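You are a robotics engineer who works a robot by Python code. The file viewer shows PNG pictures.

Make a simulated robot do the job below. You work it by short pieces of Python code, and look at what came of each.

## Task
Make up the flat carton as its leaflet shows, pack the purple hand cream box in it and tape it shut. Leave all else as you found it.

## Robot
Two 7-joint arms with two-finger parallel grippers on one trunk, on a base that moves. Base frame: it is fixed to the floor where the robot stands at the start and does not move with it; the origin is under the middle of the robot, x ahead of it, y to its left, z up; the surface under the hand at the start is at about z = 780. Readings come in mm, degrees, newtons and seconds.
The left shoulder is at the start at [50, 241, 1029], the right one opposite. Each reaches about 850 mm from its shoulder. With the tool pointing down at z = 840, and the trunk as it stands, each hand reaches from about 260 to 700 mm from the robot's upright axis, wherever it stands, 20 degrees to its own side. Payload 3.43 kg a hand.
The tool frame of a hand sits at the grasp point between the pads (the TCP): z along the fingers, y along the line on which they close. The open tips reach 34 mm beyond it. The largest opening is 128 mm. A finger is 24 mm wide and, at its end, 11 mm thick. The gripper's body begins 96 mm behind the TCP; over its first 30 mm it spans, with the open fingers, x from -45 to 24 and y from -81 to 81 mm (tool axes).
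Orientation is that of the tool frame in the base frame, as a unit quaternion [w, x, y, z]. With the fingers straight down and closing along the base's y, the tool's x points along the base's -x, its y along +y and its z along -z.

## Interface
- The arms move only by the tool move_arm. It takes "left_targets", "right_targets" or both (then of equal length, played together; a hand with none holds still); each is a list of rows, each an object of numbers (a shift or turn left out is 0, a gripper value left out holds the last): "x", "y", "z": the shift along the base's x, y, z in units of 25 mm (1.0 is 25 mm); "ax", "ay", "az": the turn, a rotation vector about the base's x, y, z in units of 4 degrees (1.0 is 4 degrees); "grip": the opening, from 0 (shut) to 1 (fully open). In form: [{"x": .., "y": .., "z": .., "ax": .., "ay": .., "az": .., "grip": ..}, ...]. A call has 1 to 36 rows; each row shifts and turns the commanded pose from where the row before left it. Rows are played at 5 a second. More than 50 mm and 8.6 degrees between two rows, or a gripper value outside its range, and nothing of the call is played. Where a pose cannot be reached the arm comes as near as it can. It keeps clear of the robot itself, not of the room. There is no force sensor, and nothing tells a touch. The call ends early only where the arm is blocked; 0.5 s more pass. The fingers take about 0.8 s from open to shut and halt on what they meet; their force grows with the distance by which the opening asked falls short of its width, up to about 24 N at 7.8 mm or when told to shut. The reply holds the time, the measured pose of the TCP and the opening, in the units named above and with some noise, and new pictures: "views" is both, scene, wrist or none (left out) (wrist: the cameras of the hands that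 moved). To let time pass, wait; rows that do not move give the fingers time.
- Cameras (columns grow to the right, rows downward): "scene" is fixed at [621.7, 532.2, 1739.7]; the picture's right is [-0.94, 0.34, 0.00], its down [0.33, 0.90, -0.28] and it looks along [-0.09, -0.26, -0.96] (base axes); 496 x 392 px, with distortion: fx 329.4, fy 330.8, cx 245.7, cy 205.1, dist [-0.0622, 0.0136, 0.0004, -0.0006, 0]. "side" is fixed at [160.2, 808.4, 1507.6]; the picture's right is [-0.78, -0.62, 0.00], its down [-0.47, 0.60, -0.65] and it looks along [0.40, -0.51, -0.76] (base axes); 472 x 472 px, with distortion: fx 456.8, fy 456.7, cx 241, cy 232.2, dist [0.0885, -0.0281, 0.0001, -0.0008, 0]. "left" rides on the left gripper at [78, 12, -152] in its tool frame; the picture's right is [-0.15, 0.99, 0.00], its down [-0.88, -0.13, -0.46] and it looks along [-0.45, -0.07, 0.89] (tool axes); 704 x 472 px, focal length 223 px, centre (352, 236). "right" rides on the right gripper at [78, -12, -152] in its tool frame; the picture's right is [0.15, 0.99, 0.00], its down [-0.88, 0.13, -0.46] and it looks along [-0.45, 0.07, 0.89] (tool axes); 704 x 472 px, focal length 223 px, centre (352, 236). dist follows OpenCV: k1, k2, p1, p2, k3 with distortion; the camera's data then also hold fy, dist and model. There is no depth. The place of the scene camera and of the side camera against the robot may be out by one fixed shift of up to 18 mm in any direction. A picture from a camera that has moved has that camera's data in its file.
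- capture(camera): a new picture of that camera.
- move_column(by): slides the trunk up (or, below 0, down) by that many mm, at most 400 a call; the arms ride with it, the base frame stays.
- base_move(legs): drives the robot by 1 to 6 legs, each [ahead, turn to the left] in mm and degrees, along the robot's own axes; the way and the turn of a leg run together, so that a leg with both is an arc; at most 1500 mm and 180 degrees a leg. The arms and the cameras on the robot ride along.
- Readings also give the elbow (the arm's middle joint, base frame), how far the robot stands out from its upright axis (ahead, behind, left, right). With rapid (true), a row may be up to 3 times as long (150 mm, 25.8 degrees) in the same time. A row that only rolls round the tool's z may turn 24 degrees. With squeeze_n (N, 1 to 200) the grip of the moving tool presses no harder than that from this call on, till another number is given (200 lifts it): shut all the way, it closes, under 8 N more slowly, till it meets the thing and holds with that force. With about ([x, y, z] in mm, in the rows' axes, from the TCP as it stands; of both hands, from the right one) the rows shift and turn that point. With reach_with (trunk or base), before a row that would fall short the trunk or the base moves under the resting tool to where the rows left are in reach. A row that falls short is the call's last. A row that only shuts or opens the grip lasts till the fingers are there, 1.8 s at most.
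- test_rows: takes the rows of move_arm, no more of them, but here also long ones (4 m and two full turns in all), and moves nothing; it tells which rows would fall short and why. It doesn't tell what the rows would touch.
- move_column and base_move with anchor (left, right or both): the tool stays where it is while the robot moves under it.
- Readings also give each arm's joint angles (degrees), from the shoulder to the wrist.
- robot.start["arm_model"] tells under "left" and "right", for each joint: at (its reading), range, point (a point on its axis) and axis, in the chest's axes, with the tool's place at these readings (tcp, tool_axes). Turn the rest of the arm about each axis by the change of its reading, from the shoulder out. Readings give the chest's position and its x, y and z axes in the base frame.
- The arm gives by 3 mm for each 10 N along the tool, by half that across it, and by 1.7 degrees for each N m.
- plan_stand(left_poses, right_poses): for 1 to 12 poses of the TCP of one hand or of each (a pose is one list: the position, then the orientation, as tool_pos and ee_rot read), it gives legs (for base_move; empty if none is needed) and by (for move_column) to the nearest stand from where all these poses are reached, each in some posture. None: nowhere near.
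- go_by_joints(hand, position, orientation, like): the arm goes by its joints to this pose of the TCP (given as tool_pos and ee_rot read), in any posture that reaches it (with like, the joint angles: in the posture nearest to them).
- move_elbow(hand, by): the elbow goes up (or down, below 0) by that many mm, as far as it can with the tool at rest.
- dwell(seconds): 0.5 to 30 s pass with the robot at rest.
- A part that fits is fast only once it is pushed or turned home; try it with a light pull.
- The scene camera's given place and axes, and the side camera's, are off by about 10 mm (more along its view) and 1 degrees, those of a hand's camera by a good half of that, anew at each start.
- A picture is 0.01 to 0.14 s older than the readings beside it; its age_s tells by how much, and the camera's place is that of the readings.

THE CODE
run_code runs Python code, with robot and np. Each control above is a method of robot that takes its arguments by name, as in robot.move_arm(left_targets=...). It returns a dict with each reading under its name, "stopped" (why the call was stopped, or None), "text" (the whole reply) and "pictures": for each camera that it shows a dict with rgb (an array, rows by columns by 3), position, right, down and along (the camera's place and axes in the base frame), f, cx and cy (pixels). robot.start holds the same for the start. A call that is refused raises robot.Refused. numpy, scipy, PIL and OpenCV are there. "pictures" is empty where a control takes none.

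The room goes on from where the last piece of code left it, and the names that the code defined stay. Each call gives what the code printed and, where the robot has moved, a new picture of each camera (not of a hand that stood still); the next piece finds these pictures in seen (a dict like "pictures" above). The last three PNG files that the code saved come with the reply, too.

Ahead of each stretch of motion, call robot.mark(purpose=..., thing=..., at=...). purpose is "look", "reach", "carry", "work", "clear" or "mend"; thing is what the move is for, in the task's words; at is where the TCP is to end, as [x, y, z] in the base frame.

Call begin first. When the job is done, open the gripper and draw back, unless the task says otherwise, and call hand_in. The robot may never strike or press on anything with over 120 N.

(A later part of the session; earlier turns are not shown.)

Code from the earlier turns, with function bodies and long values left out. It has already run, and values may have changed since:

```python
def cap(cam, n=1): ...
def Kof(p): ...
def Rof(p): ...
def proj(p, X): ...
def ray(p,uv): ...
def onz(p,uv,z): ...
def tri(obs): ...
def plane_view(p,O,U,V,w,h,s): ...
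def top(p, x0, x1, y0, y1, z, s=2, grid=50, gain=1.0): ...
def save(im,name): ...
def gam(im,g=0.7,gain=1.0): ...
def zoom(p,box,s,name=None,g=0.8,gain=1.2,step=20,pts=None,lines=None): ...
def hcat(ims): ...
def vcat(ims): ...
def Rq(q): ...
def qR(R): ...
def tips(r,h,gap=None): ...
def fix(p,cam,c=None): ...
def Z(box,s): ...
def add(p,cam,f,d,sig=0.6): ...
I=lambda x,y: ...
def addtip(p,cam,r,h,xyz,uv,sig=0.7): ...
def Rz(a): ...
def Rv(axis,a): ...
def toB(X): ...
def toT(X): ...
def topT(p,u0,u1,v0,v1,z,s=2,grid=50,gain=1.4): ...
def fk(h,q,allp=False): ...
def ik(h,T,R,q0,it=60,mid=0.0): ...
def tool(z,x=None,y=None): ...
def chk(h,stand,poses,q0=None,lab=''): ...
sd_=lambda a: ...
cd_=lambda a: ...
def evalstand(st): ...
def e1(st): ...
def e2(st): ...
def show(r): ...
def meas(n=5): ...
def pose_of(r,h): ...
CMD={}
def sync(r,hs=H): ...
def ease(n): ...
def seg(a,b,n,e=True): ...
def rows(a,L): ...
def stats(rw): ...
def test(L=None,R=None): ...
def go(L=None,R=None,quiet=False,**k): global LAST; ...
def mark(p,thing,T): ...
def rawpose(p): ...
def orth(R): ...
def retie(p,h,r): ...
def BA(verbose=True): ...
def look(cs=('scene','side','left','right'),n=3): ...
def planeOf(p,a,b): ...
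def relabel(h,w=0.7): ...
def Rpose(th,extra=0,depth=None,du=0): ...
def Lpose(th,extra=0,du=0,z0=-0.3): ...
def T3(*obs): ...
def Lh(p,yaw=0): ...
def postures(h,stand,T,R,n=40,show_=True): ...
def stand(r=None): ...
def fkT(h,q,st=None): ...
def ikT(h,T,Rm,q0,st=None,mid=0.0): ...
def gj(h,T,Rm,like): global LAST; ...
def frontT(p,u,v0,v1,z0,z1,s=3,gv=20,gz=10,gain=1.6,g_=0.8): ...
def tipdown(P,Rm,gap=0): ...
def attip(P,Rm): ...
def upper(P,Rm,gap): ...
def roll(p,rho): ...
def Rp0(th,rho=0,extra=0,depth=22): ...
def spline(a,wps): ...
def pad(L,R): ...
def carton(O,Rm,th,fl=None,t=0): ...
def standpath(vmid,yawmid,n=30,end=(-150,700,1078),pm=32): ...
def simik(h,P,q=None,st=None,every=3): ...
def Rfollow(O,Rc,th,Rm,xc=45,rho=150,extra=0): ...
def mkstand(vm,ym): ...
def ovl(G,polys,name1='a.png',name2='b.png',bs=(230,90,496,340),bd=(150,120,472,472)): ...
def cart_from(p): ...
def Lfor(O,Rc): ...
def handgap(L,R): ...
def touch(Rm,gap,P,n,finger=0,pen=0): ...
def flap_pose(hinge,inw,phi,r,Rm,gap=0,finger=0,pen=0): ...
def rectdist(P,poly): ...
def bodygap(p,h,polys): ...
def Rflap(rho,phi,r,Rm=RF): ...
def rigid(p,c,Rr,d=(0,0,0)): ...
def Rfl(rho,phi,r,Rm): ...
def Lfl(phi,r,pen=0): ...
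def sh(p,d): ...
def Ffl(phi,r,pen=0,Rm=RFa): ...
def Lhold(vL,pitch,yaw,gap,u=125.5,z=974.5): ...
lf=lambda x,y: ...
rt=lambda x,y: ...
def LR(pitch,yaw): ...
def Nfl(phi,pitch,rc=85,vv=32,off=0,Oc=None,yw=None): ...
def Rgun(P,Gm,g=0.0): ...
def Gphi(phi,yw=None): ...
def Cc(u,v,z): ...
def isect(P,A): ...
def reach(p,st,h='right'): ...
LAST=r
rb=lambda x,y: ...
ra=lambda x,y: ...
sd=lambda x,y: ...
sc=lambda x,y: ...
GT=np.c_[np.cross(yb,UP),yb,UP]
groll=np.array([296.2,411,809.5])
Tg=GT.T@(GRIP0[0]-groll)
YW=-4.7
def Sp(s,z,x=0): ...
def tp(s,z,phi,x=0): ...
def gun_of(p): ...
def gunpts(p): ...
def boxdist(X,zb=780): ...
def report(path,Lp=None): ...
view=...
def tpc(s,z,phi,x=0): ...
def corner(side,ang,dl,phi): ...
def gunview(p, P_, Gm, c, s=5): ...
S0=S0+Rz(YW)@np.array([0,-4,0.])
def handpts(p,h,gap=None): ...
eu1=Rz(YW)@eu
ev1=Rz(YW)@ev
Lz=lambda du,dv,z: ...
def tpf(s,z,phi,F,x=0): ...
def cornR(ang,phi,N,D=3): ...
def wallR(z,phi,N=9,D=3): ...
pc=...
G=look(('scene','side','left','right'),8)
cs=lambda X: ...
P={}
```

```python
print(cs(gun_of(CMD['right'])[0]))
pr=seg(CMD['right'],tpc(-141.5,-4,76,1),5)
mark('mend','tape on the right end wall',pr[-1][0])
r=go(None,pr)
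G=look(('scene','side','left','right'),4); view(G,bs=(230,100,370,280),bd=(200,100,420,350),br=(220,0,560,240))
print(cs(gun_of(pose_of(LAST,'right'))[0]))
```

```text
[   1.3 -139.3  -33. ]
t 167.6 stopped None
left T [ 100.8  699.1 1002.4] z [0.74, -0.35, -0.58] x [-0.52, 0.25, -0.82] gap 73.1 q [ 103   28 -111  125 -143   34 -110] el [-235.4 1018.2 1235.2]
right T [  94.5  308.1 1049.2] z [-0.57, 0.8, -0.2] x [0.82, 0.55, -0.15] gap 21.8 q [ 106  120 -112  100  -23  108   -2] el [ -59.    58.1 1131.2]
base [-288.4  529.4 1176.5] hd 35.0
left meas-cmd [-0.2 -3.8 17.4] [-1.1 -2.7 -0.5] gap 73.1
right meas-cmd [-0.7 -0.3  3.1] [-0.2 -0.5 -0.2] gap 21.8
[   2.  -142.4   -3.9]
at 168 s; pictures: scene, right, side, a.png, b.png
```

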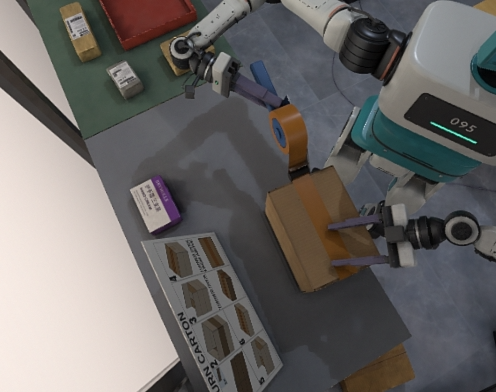

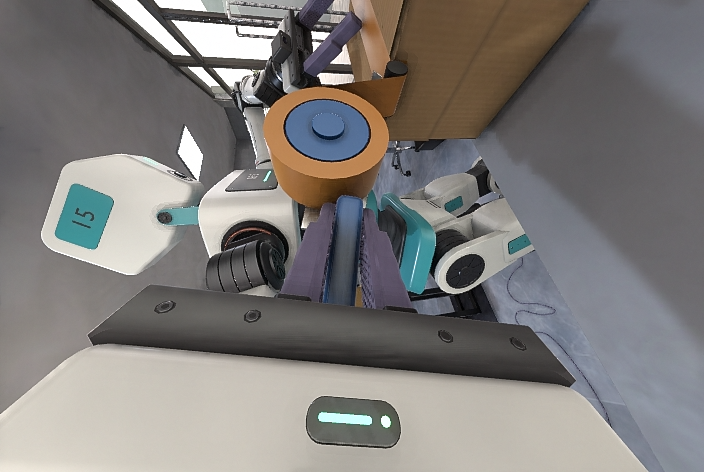

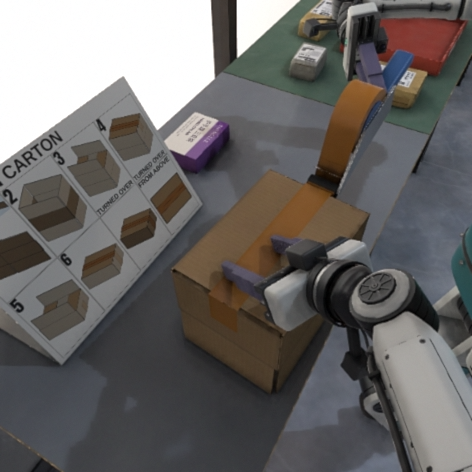

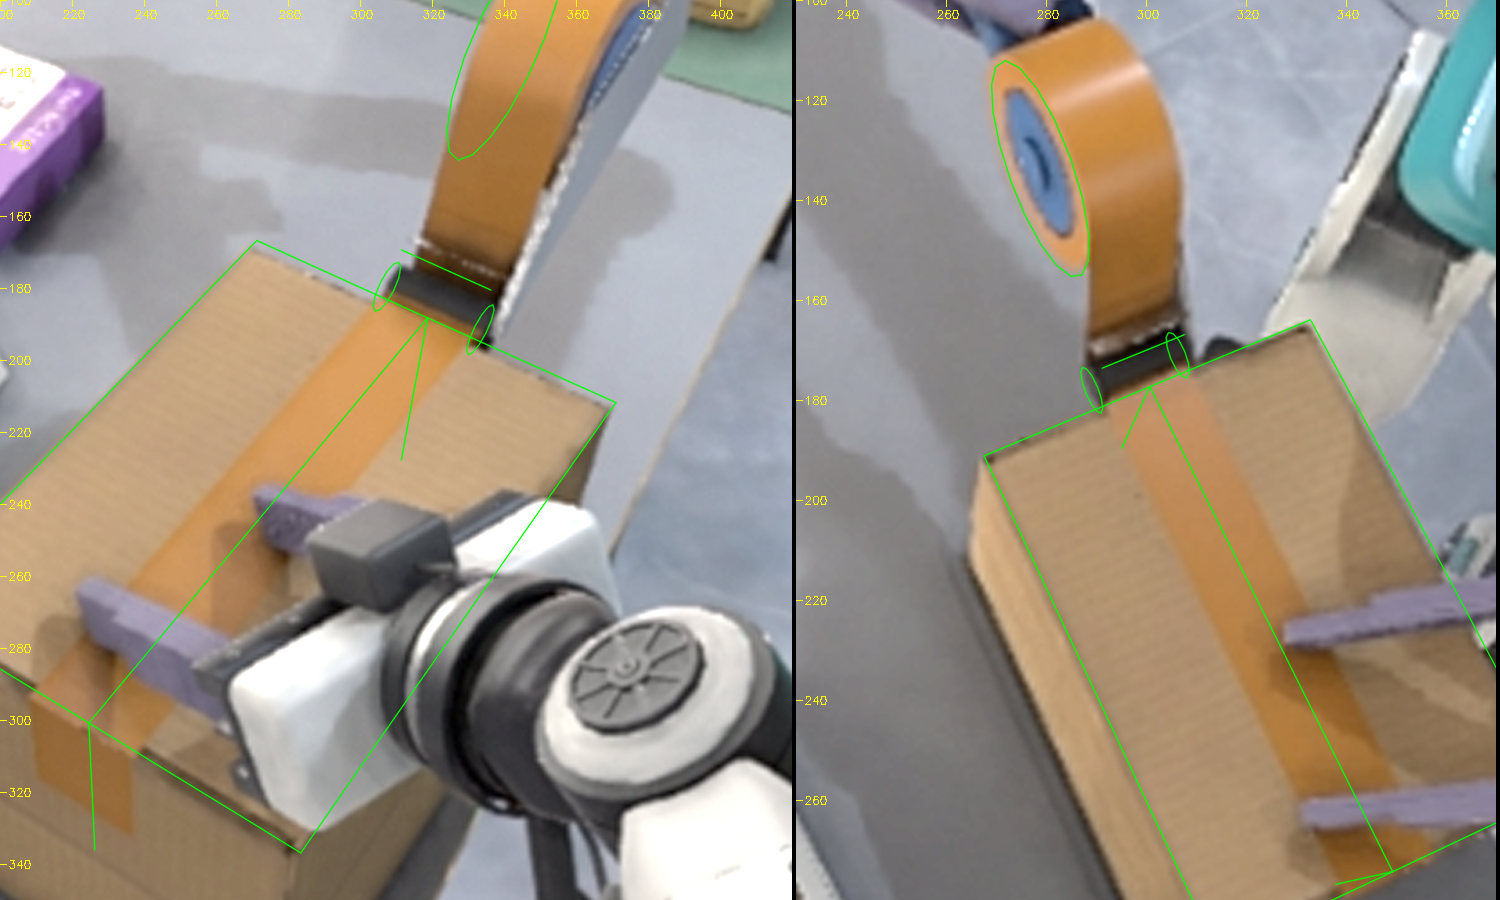

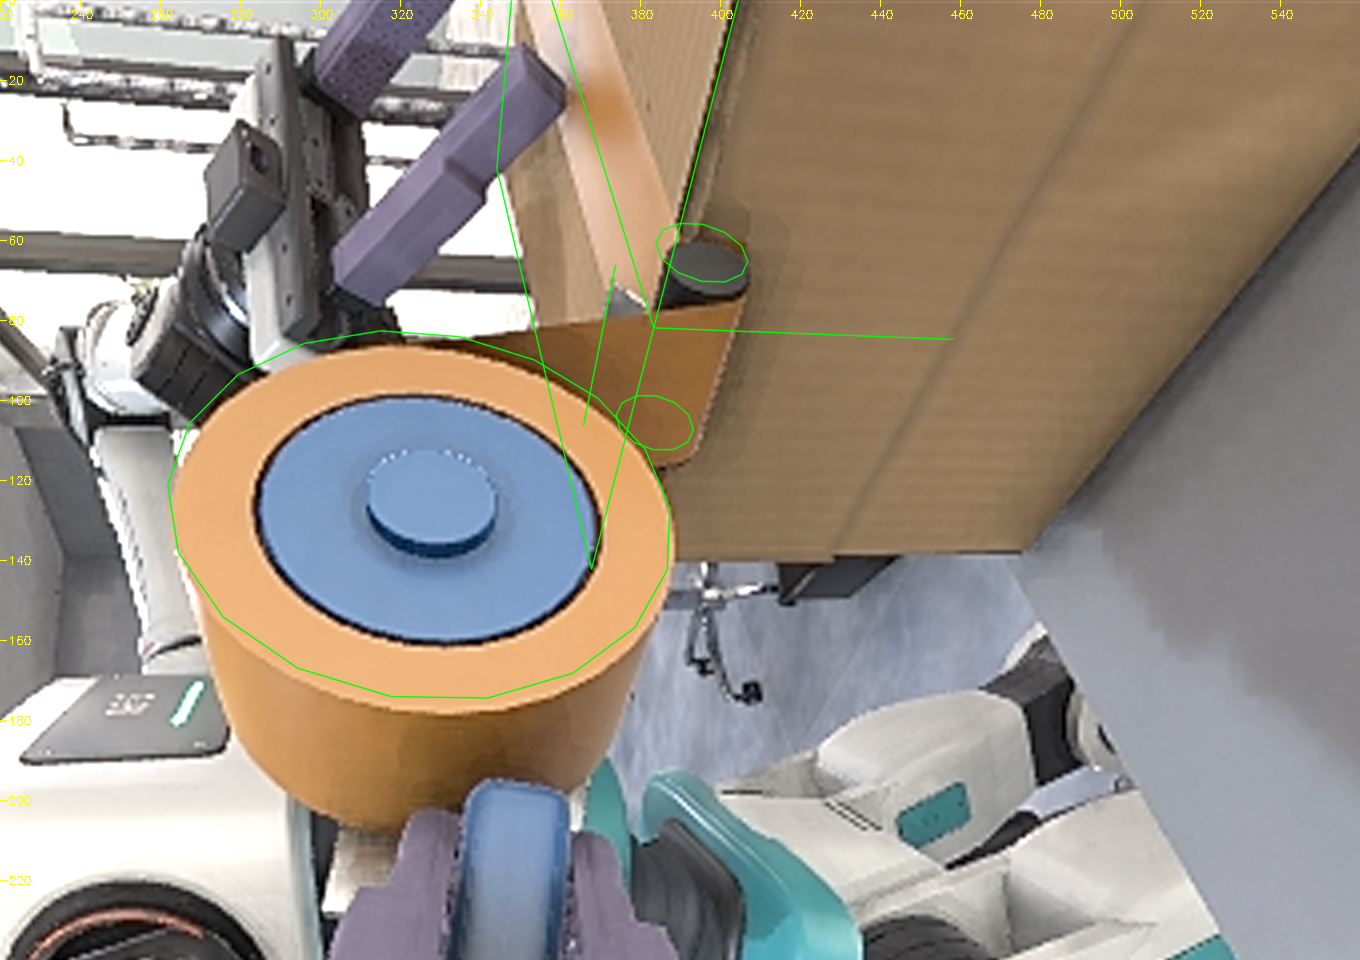

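```python
G=look(('scene','side','left','right'),8)
save(hcat([zoom(G['side'],(285,90,385,220),7,gain=1.8,step=10),zoom(G['scene'],(255,100,335,200),9,gain=1.8,step=10)]),'a.png')
save(hcat([zoom(G['right'],(260,40,430,220),5,gain=1.4,step=10),zoom(G['left'],(170,200,270,300),9,gain=2.2,step=10)]),'b.png')
```

```text
at 168 s; pictures: a.png, b.png
```

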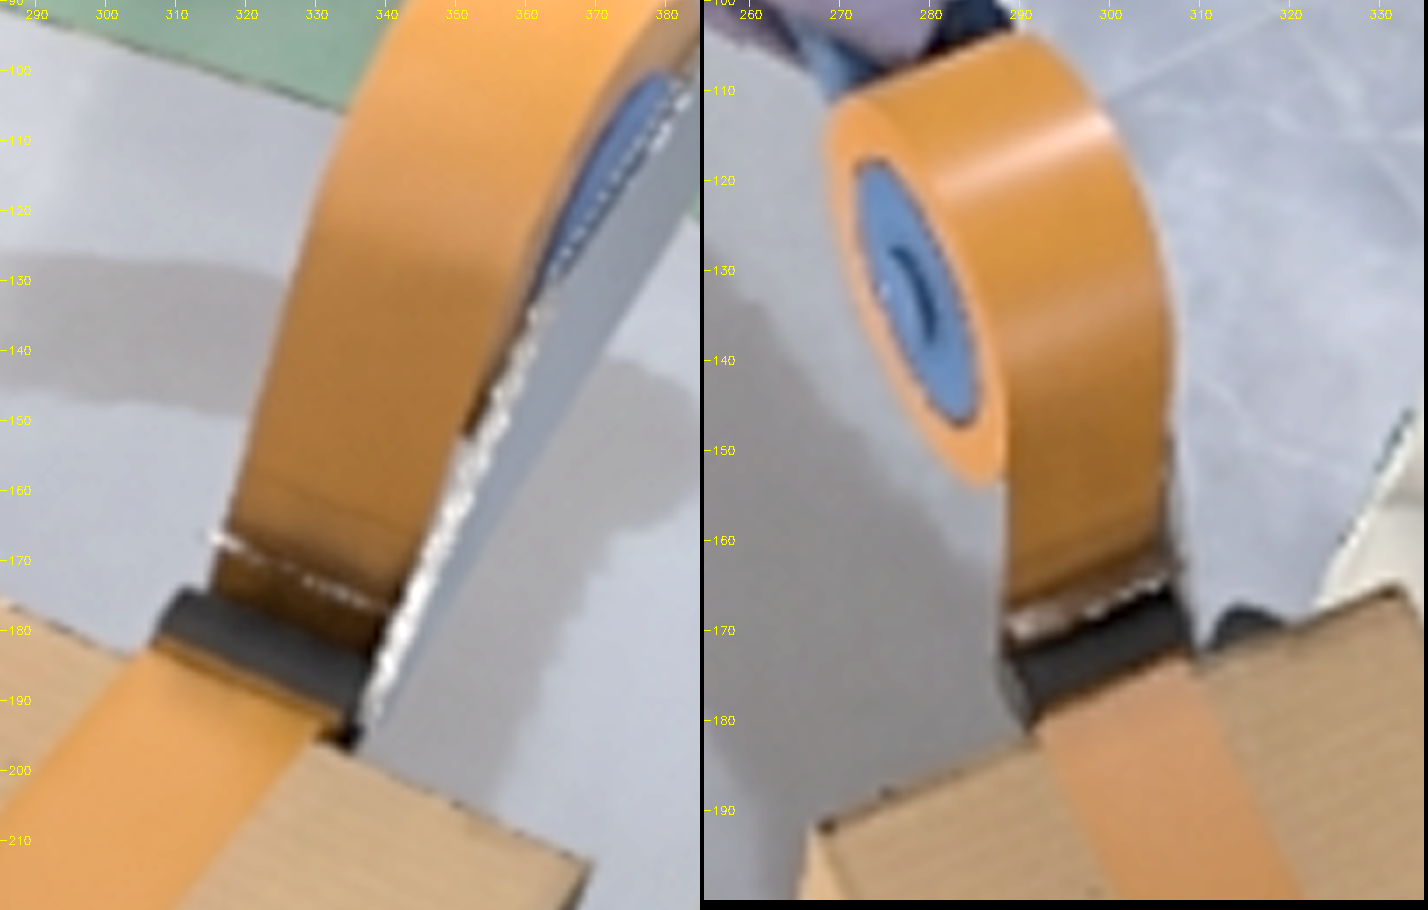

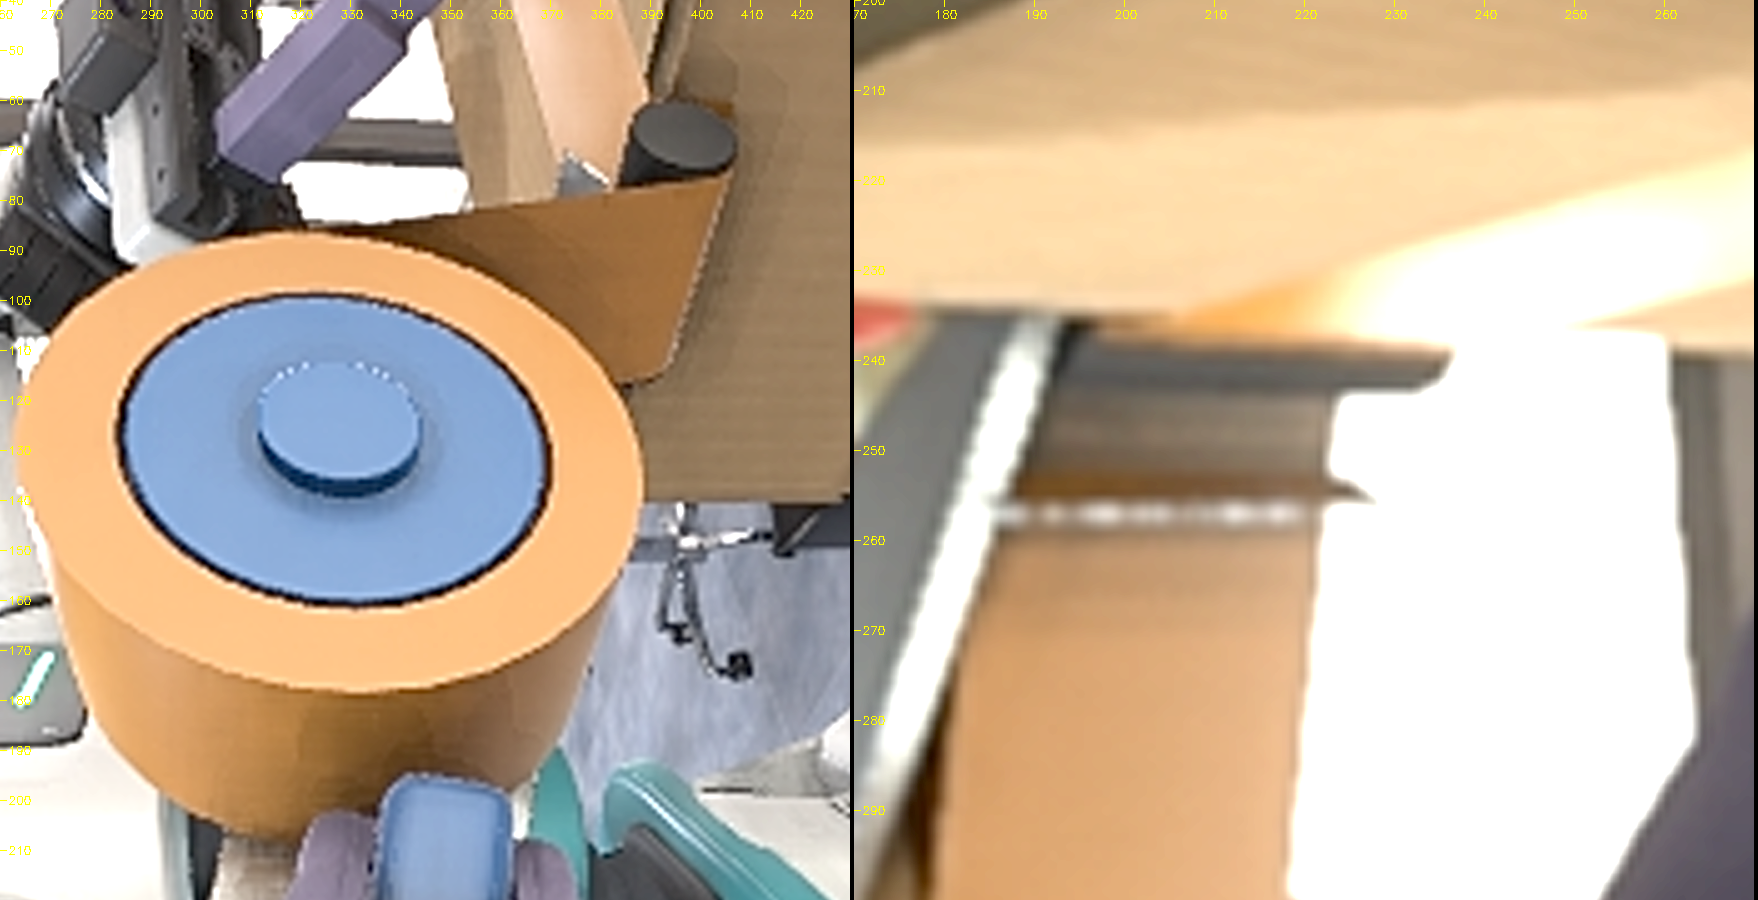

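```python
P_,Gm=gun_of(pose_of(LAST,'right'))
P={}
P['roller far']=T3((G['right'],(396.5,67)),(G['scene'],(289.5,176.8)))
P['blade far']=T3((G['right'],(373.5,69.5)),(G['scene'],(288.5,170)),(G['side'],(314.5,166.5)),(G['left'],(228,255.5)))
P['blade near']=T3((G['scene'],(307.5,163.5)),(G['side'],(340.5,177)),(G['left'],(185,257)))
P['knob']=T3((G['right'],(328,124)),(G['scene'],(276.8,133)))
for k,v in P.items(): print(k,cs(v[0]),'gun',np.round((v[0]-P_)@Gm,1),np.abs(v[1]).max().round(1))
print('ref knob',(np.array([259.3,297.6,837.5])-groll)@GT,'blade',(np.array([277.6,400.5,831.3])-[1.9,1.1,0]-groll)@GT)
```

```text
roller far [  24.3 -145.1   -5. ] gun [ 2.2  1.9 22.4] 0.2
blade far [  24.5 -154.    19.9] gun [ 17.  -20.   22.7] 2.2
blade near [ -26.2 -153.5   19.9] gun [ 16.7 -20.6 -27.9] 2.2
knob [  27.7 -232.7   78.5] gun [107.6 -57.5  26.8] 0.5
ref knob [104.4 -57.5  28. ] blade [  7.5 -22.3  21.8]
at 168 s; pictures: none, as the robot has not moved
```

```python
Tg=Tg-np.array([2.7,1,-2]); HR=130.5
print(cs(gun_of(CMD['right'])[0]))
pr=[tpc(-142,-11,75,0),tpc(-139,-15,75,0),tpc(-138,-22,75,0),tpc(-138,-32,75,0),tpc(-138,-42,75,0)]
mark('work','tape on the right end wall',pr[-1][0])
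r=go(None,pr)
G=look(('scene','side','left','right'),4); view(G,bs=(230,100,370,280),bd=(200,100,420,350),br=(220,0,560,240))
print(cs(gun_of(pose_of(LAST,'right'))[0]))
```

```text
[  -0.7 -144.7   -6.6]
t 169.0 stopped None
left T [ 101.   698.7 1002.5] z [0.74, -0.35, -0.58] x [-0.52, 0.25, -0.82] gap 73.0 q [ 103   28 -111  125 -143   34 -110] el [-235.4 1018.2 1235.2]
right T [  95.7  311.2 1013.9] z [-0.58, 0.79, -0.23] x [0.82, 0.55, -0.18] gap 22.1 q [ 105  118 -117   98  -26  104   -6] el [ -52.9   60.  1133.7]
base [-288.4  529.4 1176.1] hd 35.0
left meas-cmd [ 0.1 -4.3 17.5] [-1.  -2.5 -0.3] gap 73.0
right meas-cmd [-1.2 -4.8  2.3] [-1.8 -0.1 -0. ] gap 22.1
[  -0.1 -145.8  -47.6]
at 169 s; pictures: scene, right, side, a.png, b.png
```

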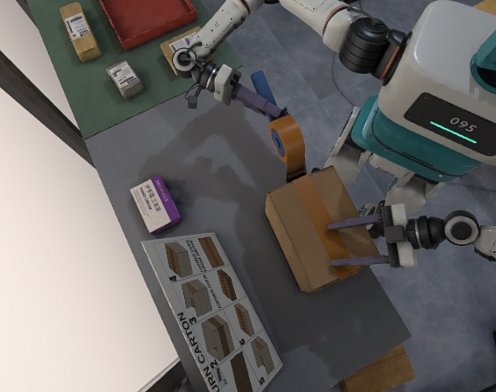

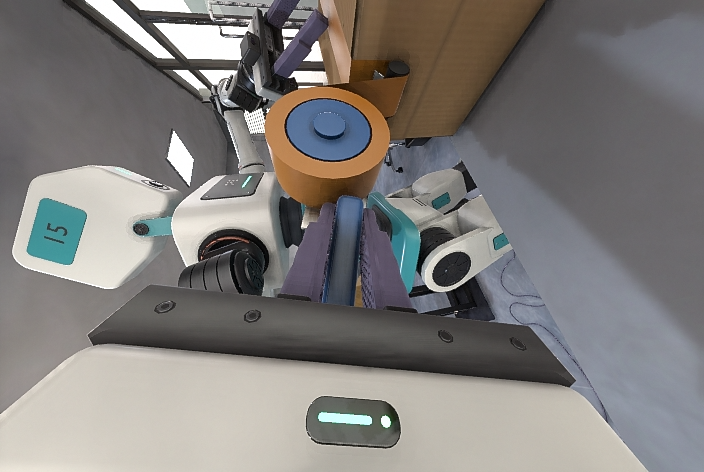

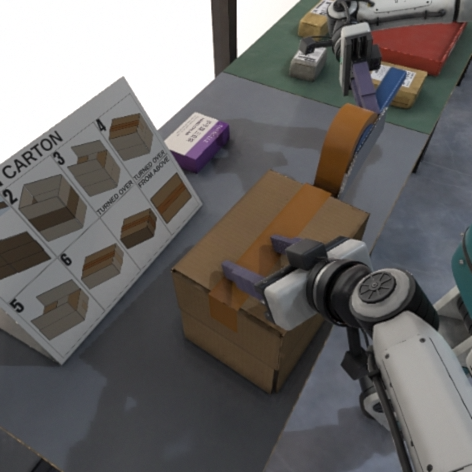

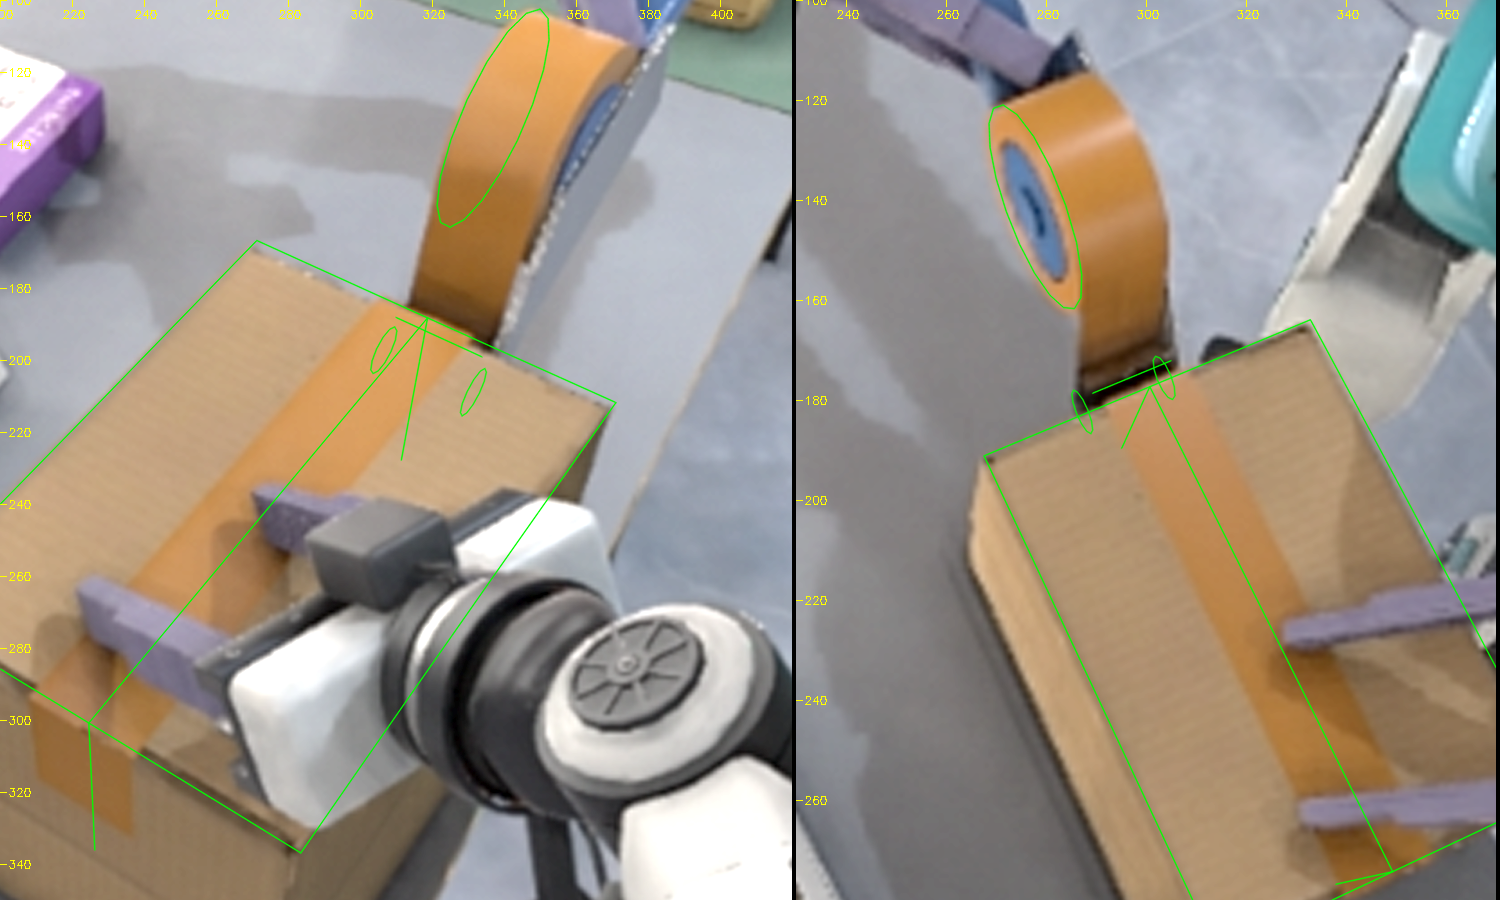

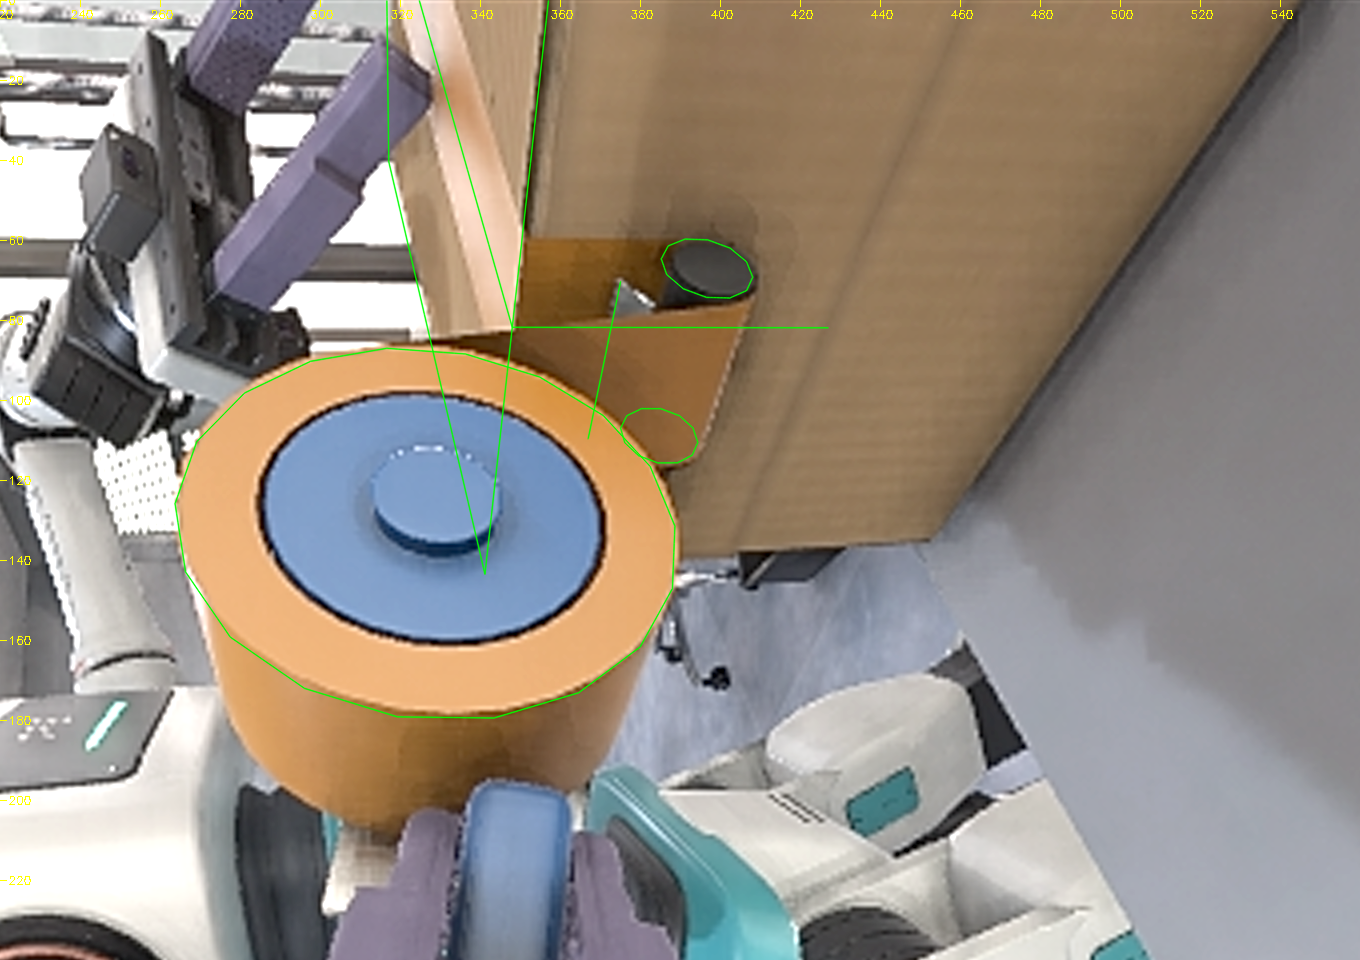

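```python
pr=[tpc(-138,-52,75,0),tpc(-138,-62,73,0)]
pr+=seg(pr[-1],tpc(-134,-66,38,0),7)
if test(None,pr):
    mark('work','cut the tape',pr[-1][0])
    r=go(None,pr)
    G=look(('scene','side','left','right'),4); view(G,bs=(230,100,370,280),bd=(200,100,420,350),br=(220,0,560,240))
    print(cs(gun_of(pose_of(LAST,'right'))[0]))
    save(zoom(G['right'],(320,20,450,140),8,gain=1.6),'c.png')
```

```text
right 9 max 21 mm 6.2 deg
every row is in reach
t 171.2 stopped None
left T [ 101.1  698.8 1002.4] z [0.74, -0.35, -0.57] x [-0.52, 0.25, -0.82] gap 73.0 q [ 102   28 -111  125 -144   34 -109] el [-231.6 1018.8 1232.7]
right T [ 100.1  400.2 1082.2] z [-0.6, 0.49, -0.63] x [0.8, 0.32, -0.51] gap 22.9 q [102 102 -90 114 -36 100  48] el [  30.6   83.4 1171.1]
base [-288.4  529.4 1180.6] hd 35.0
left meas-cmd [ 0.1 -4.2 17.4] [-1.1 -2.8 -0.3] gap 73.0
right meas-cmd [-4.2 -5.1  2.5] [-2.3 -0.7  0.6] gap 22.9
[  -1.9 -146.8  -69.5]
at 171 s; pictures: scene, right, side, a.png, b.png, c.png
```

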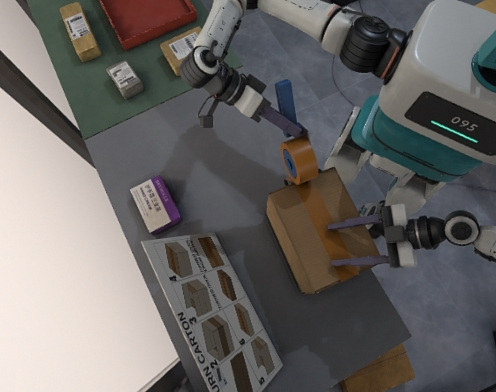

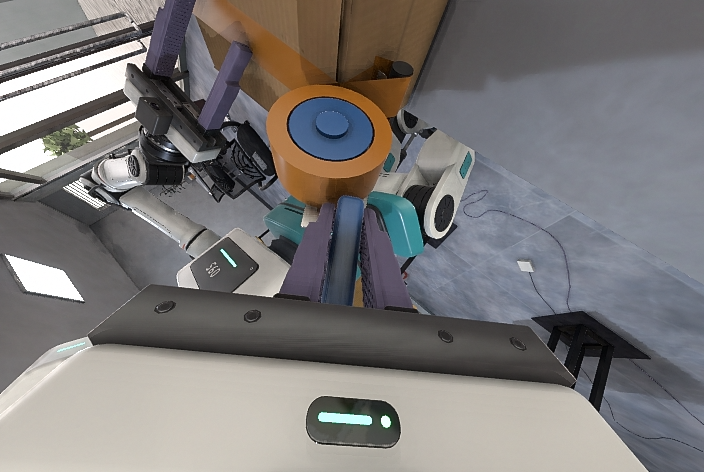

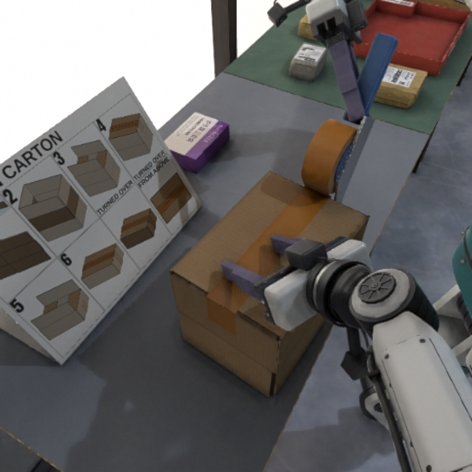

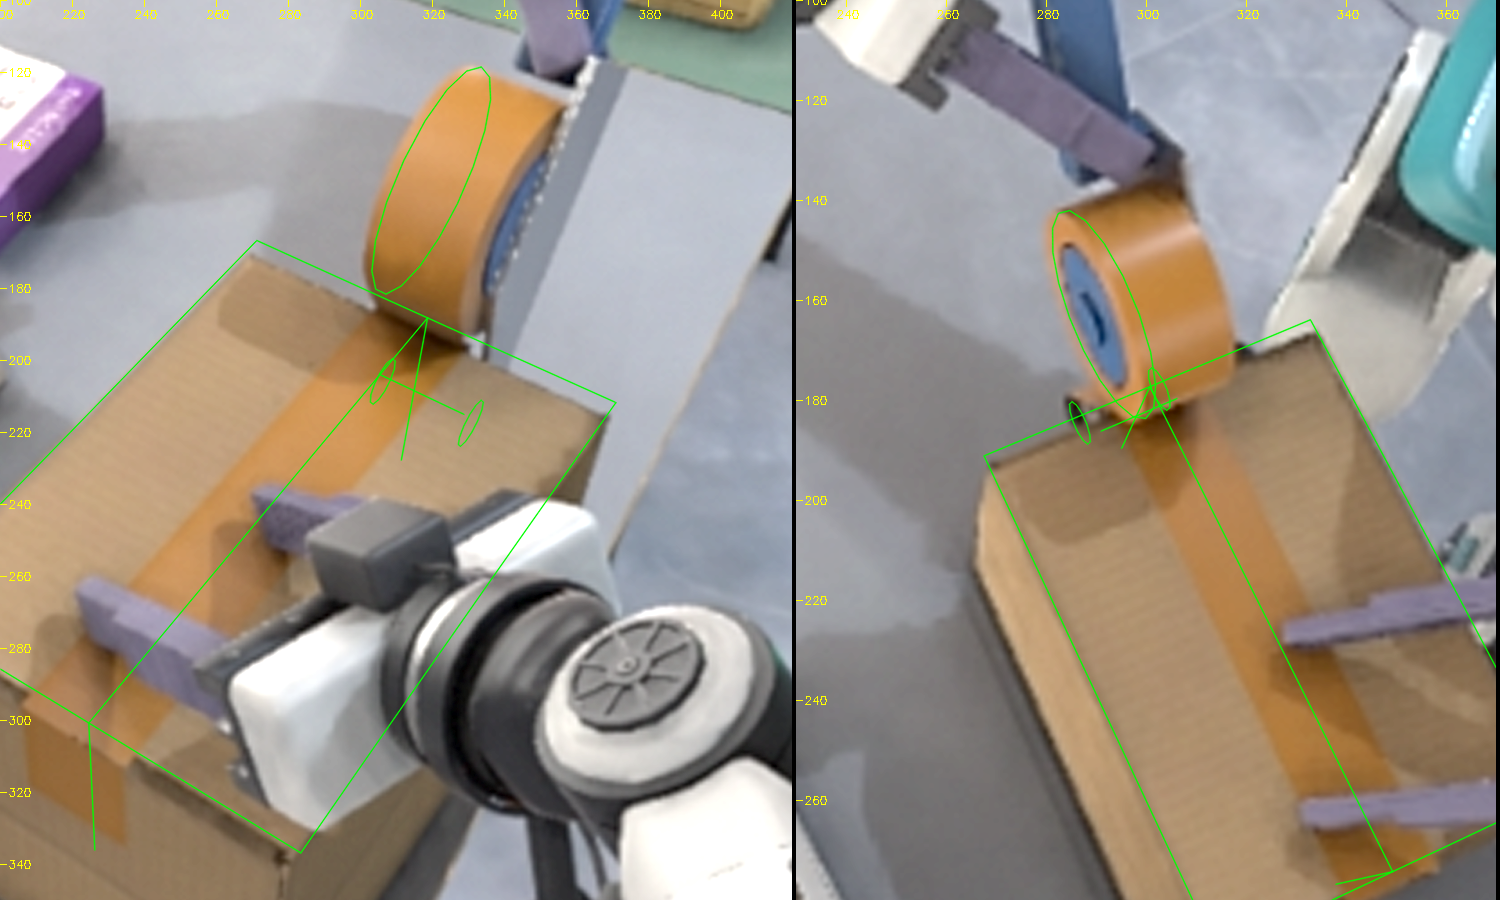

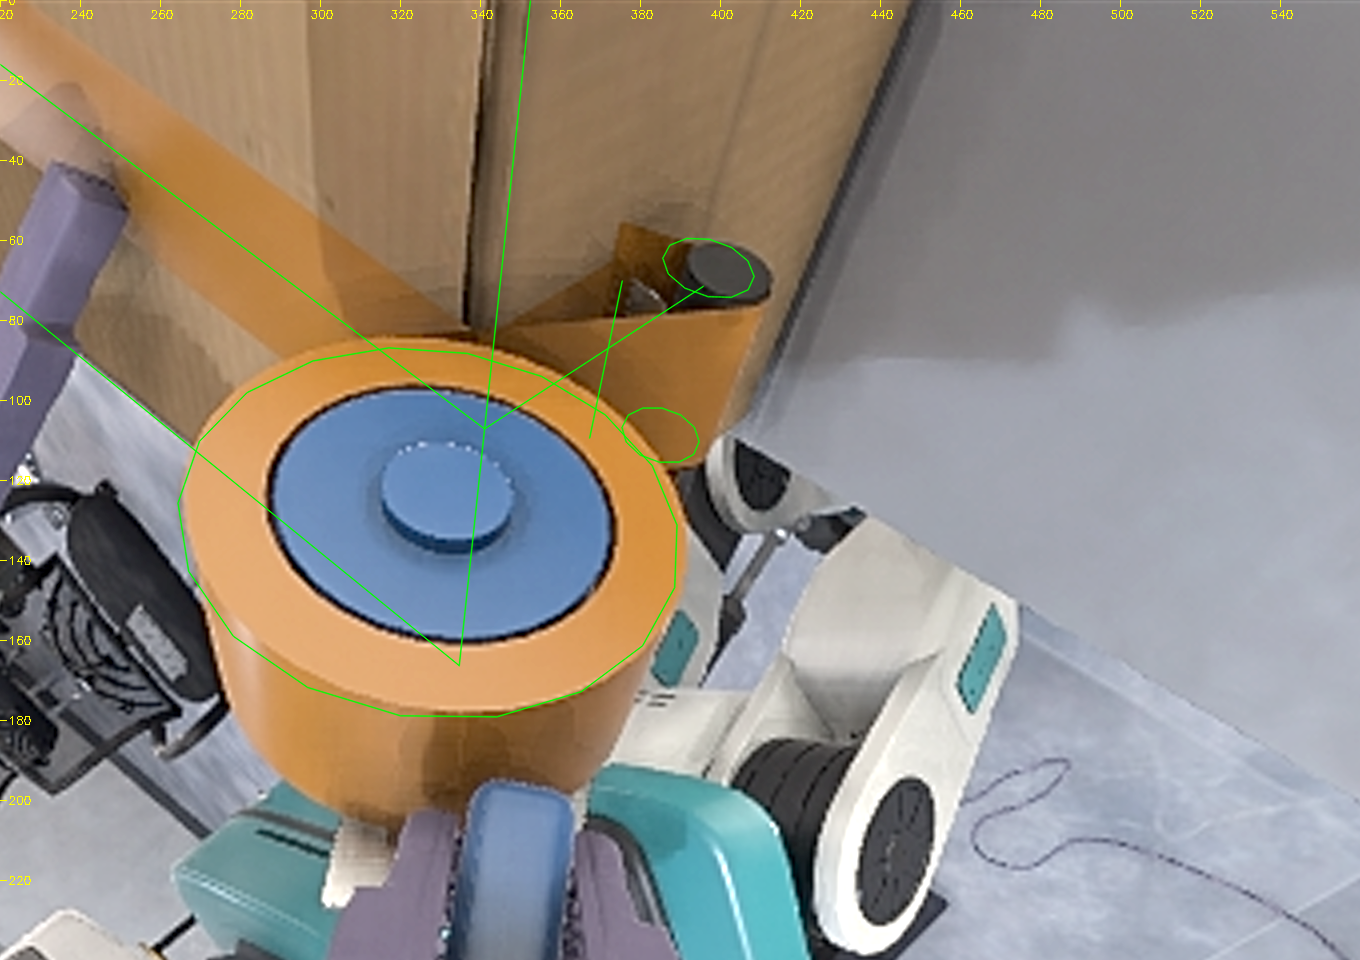

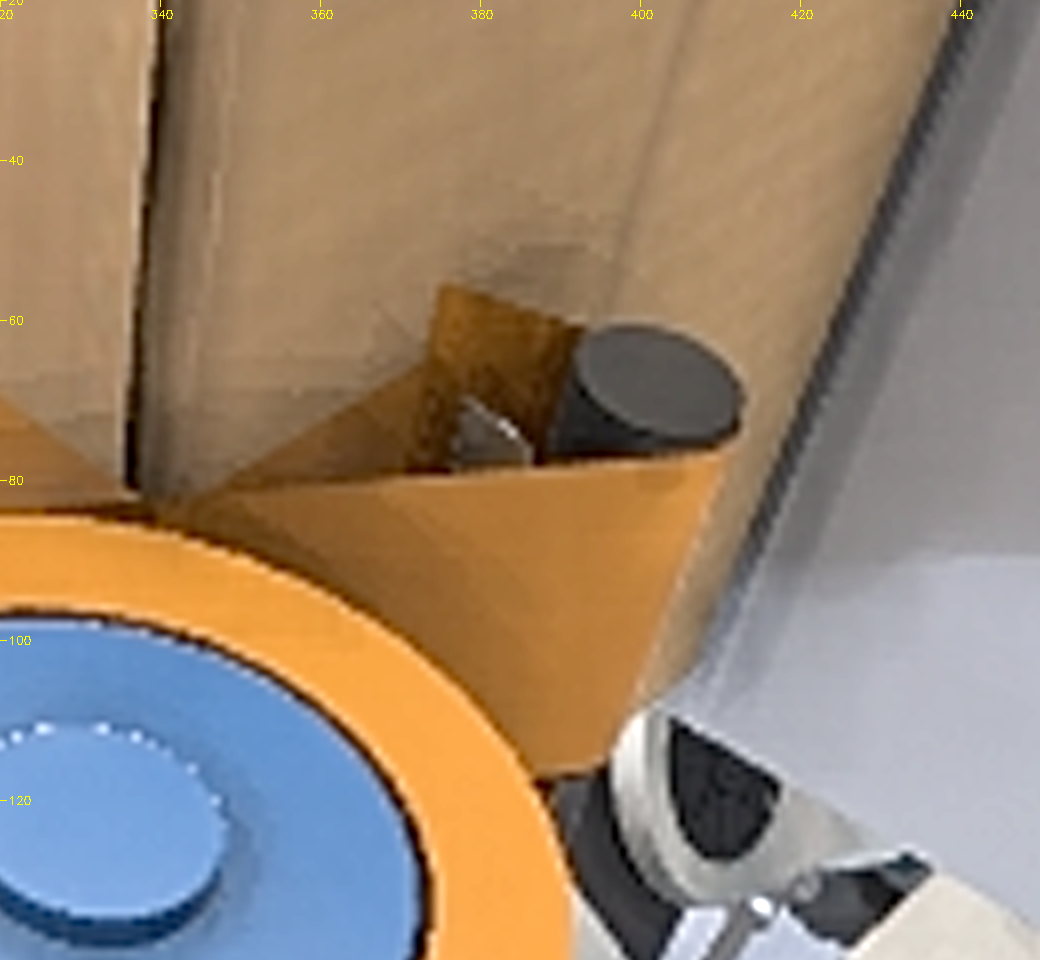

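```python
G=look(('scene','side','left','right'),8)
save(hcat([zoom(G['side'],(255,100,385,230),6.5,gain=1.8,step=10),zoom(G['scene'],(255,125,345,205),10,gain=1.8,step=10)]),'a.png')
save(hcat([zoom(G['right'],(320,30,430,130),8,gain=1.9,step=10),zoom(G['left'],(170,210,270,310),8,gain=2.2,step=10)]),'b.png')
```

```text
at 171 s; pictures: a.png, b.png
```

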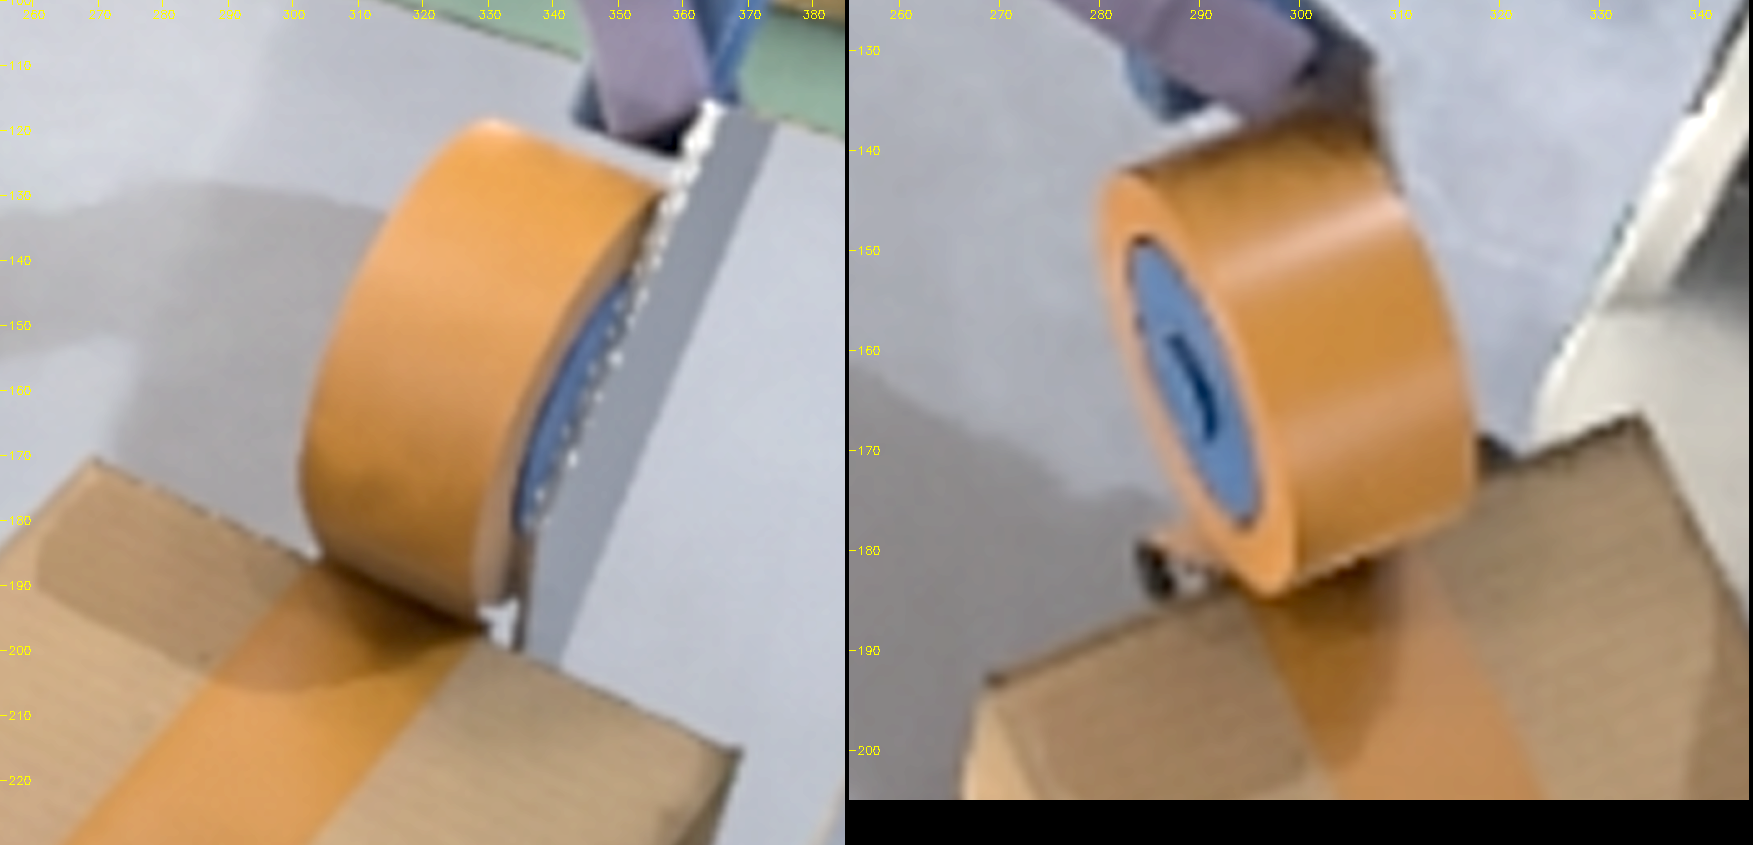

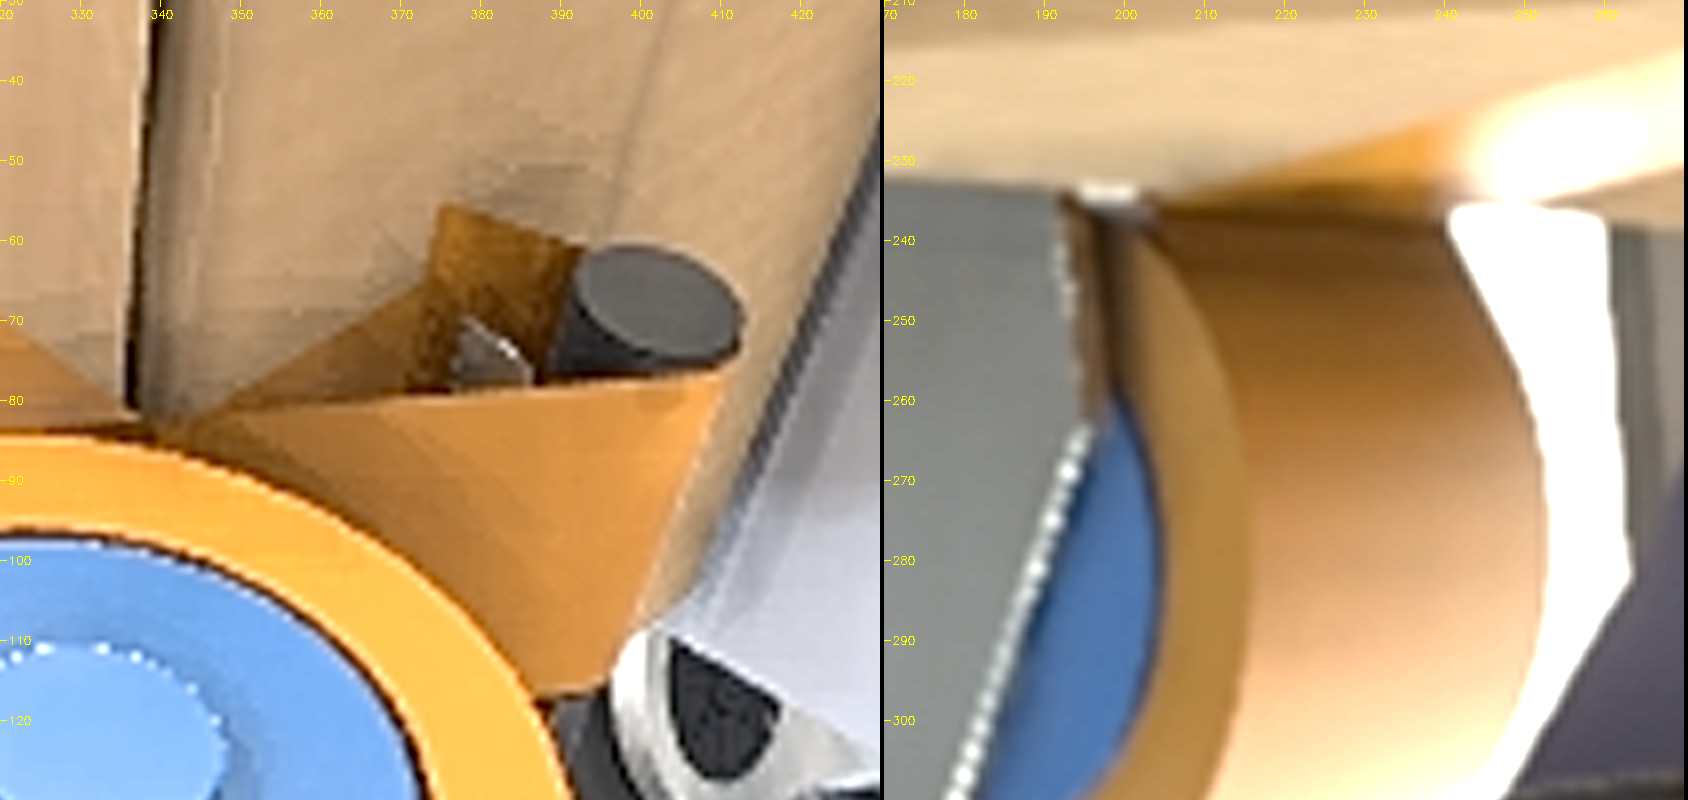

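```python
P={}
P['roller far']=T3((G['right'],(402.3,68.2)),(G['scene'],(285.5,182.3)))
P['knob']=T3((G['right'],(331.7,122.5)),(G['scene'],(288,164)))
P['far right']=T3((G['scene'],(268.7,193.3)),(G['side'],(269.3,170.7)))
P['near right']=T3((G['scene'],(334,166.5)),(G['side'],(369,215.5)))
for k,v in P.items(): print(k,cs(v[0]),np.abs(v[1]).max().round(1))
def onplane(p,uv,X0,n):
    o=toT(p['position']); d=toT(onz(p,uv,700.))-o; return o+d*((np.array(X0)-o)@n)/(d@n)
for nm,uv in (('span corner',(375.3,55.5)),('span at roller',(393,61)),('blade',(378,69.5)),('wall tape edge',(373,65.5)),('wall tape edge2',(348,81)),('top tape edge',(320,70))):
    print(nm,'x=25:',cs(onplane(G['right'],uv,Sp(0,0,25),eu1)),' wall:',cs(onplane(G['right'],uv,Sp(-127,0,0),ev1)))
print('crease',cs(onplane(G['right'],(399,45),Sp(-127,0,0),ev1)),'top edge',cs(onplane(G['right'],(347,45),Sp(-127,0,0),ev1)))
```

```text
roller far [  24.1 -153.1  -69.1] 0.9
knob [  27.8 -161.2   48.5] 0.7
far right [  91.8 -125.7   -4.3] 0.3
near right [ -93.  -124.4   -2.2] 0.0
span corner x=25: [  25.  -122.1  -61. ]  wall: [  29.7 -127.   -53. ]
span at roller x=25: [  25.  -139.5  -70.1]  wall: [  11.3 -127.   -94.1]
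blade x=25: [  25.  -138.7  -44.8]  wall: [  12.2 -127.   -64.8]
wall tape edge x=25: [  25.  -131.4  -45.5]  wall: [  20.4 -127.   -52.7]
wall tape edge2 x=25: [  25.  -132.1   -5.7]  wall: [  19.7 -127.   -12.5]
top tape edge x=25: [  25.  -105.     4.5]  wall: [  43.9 -127.    27.5]
crease [  26.4 -127.   -97.6] top edge [  52.5 -127.    -4.9]
at 171 s; pictures: none, as the robot has not moved
```

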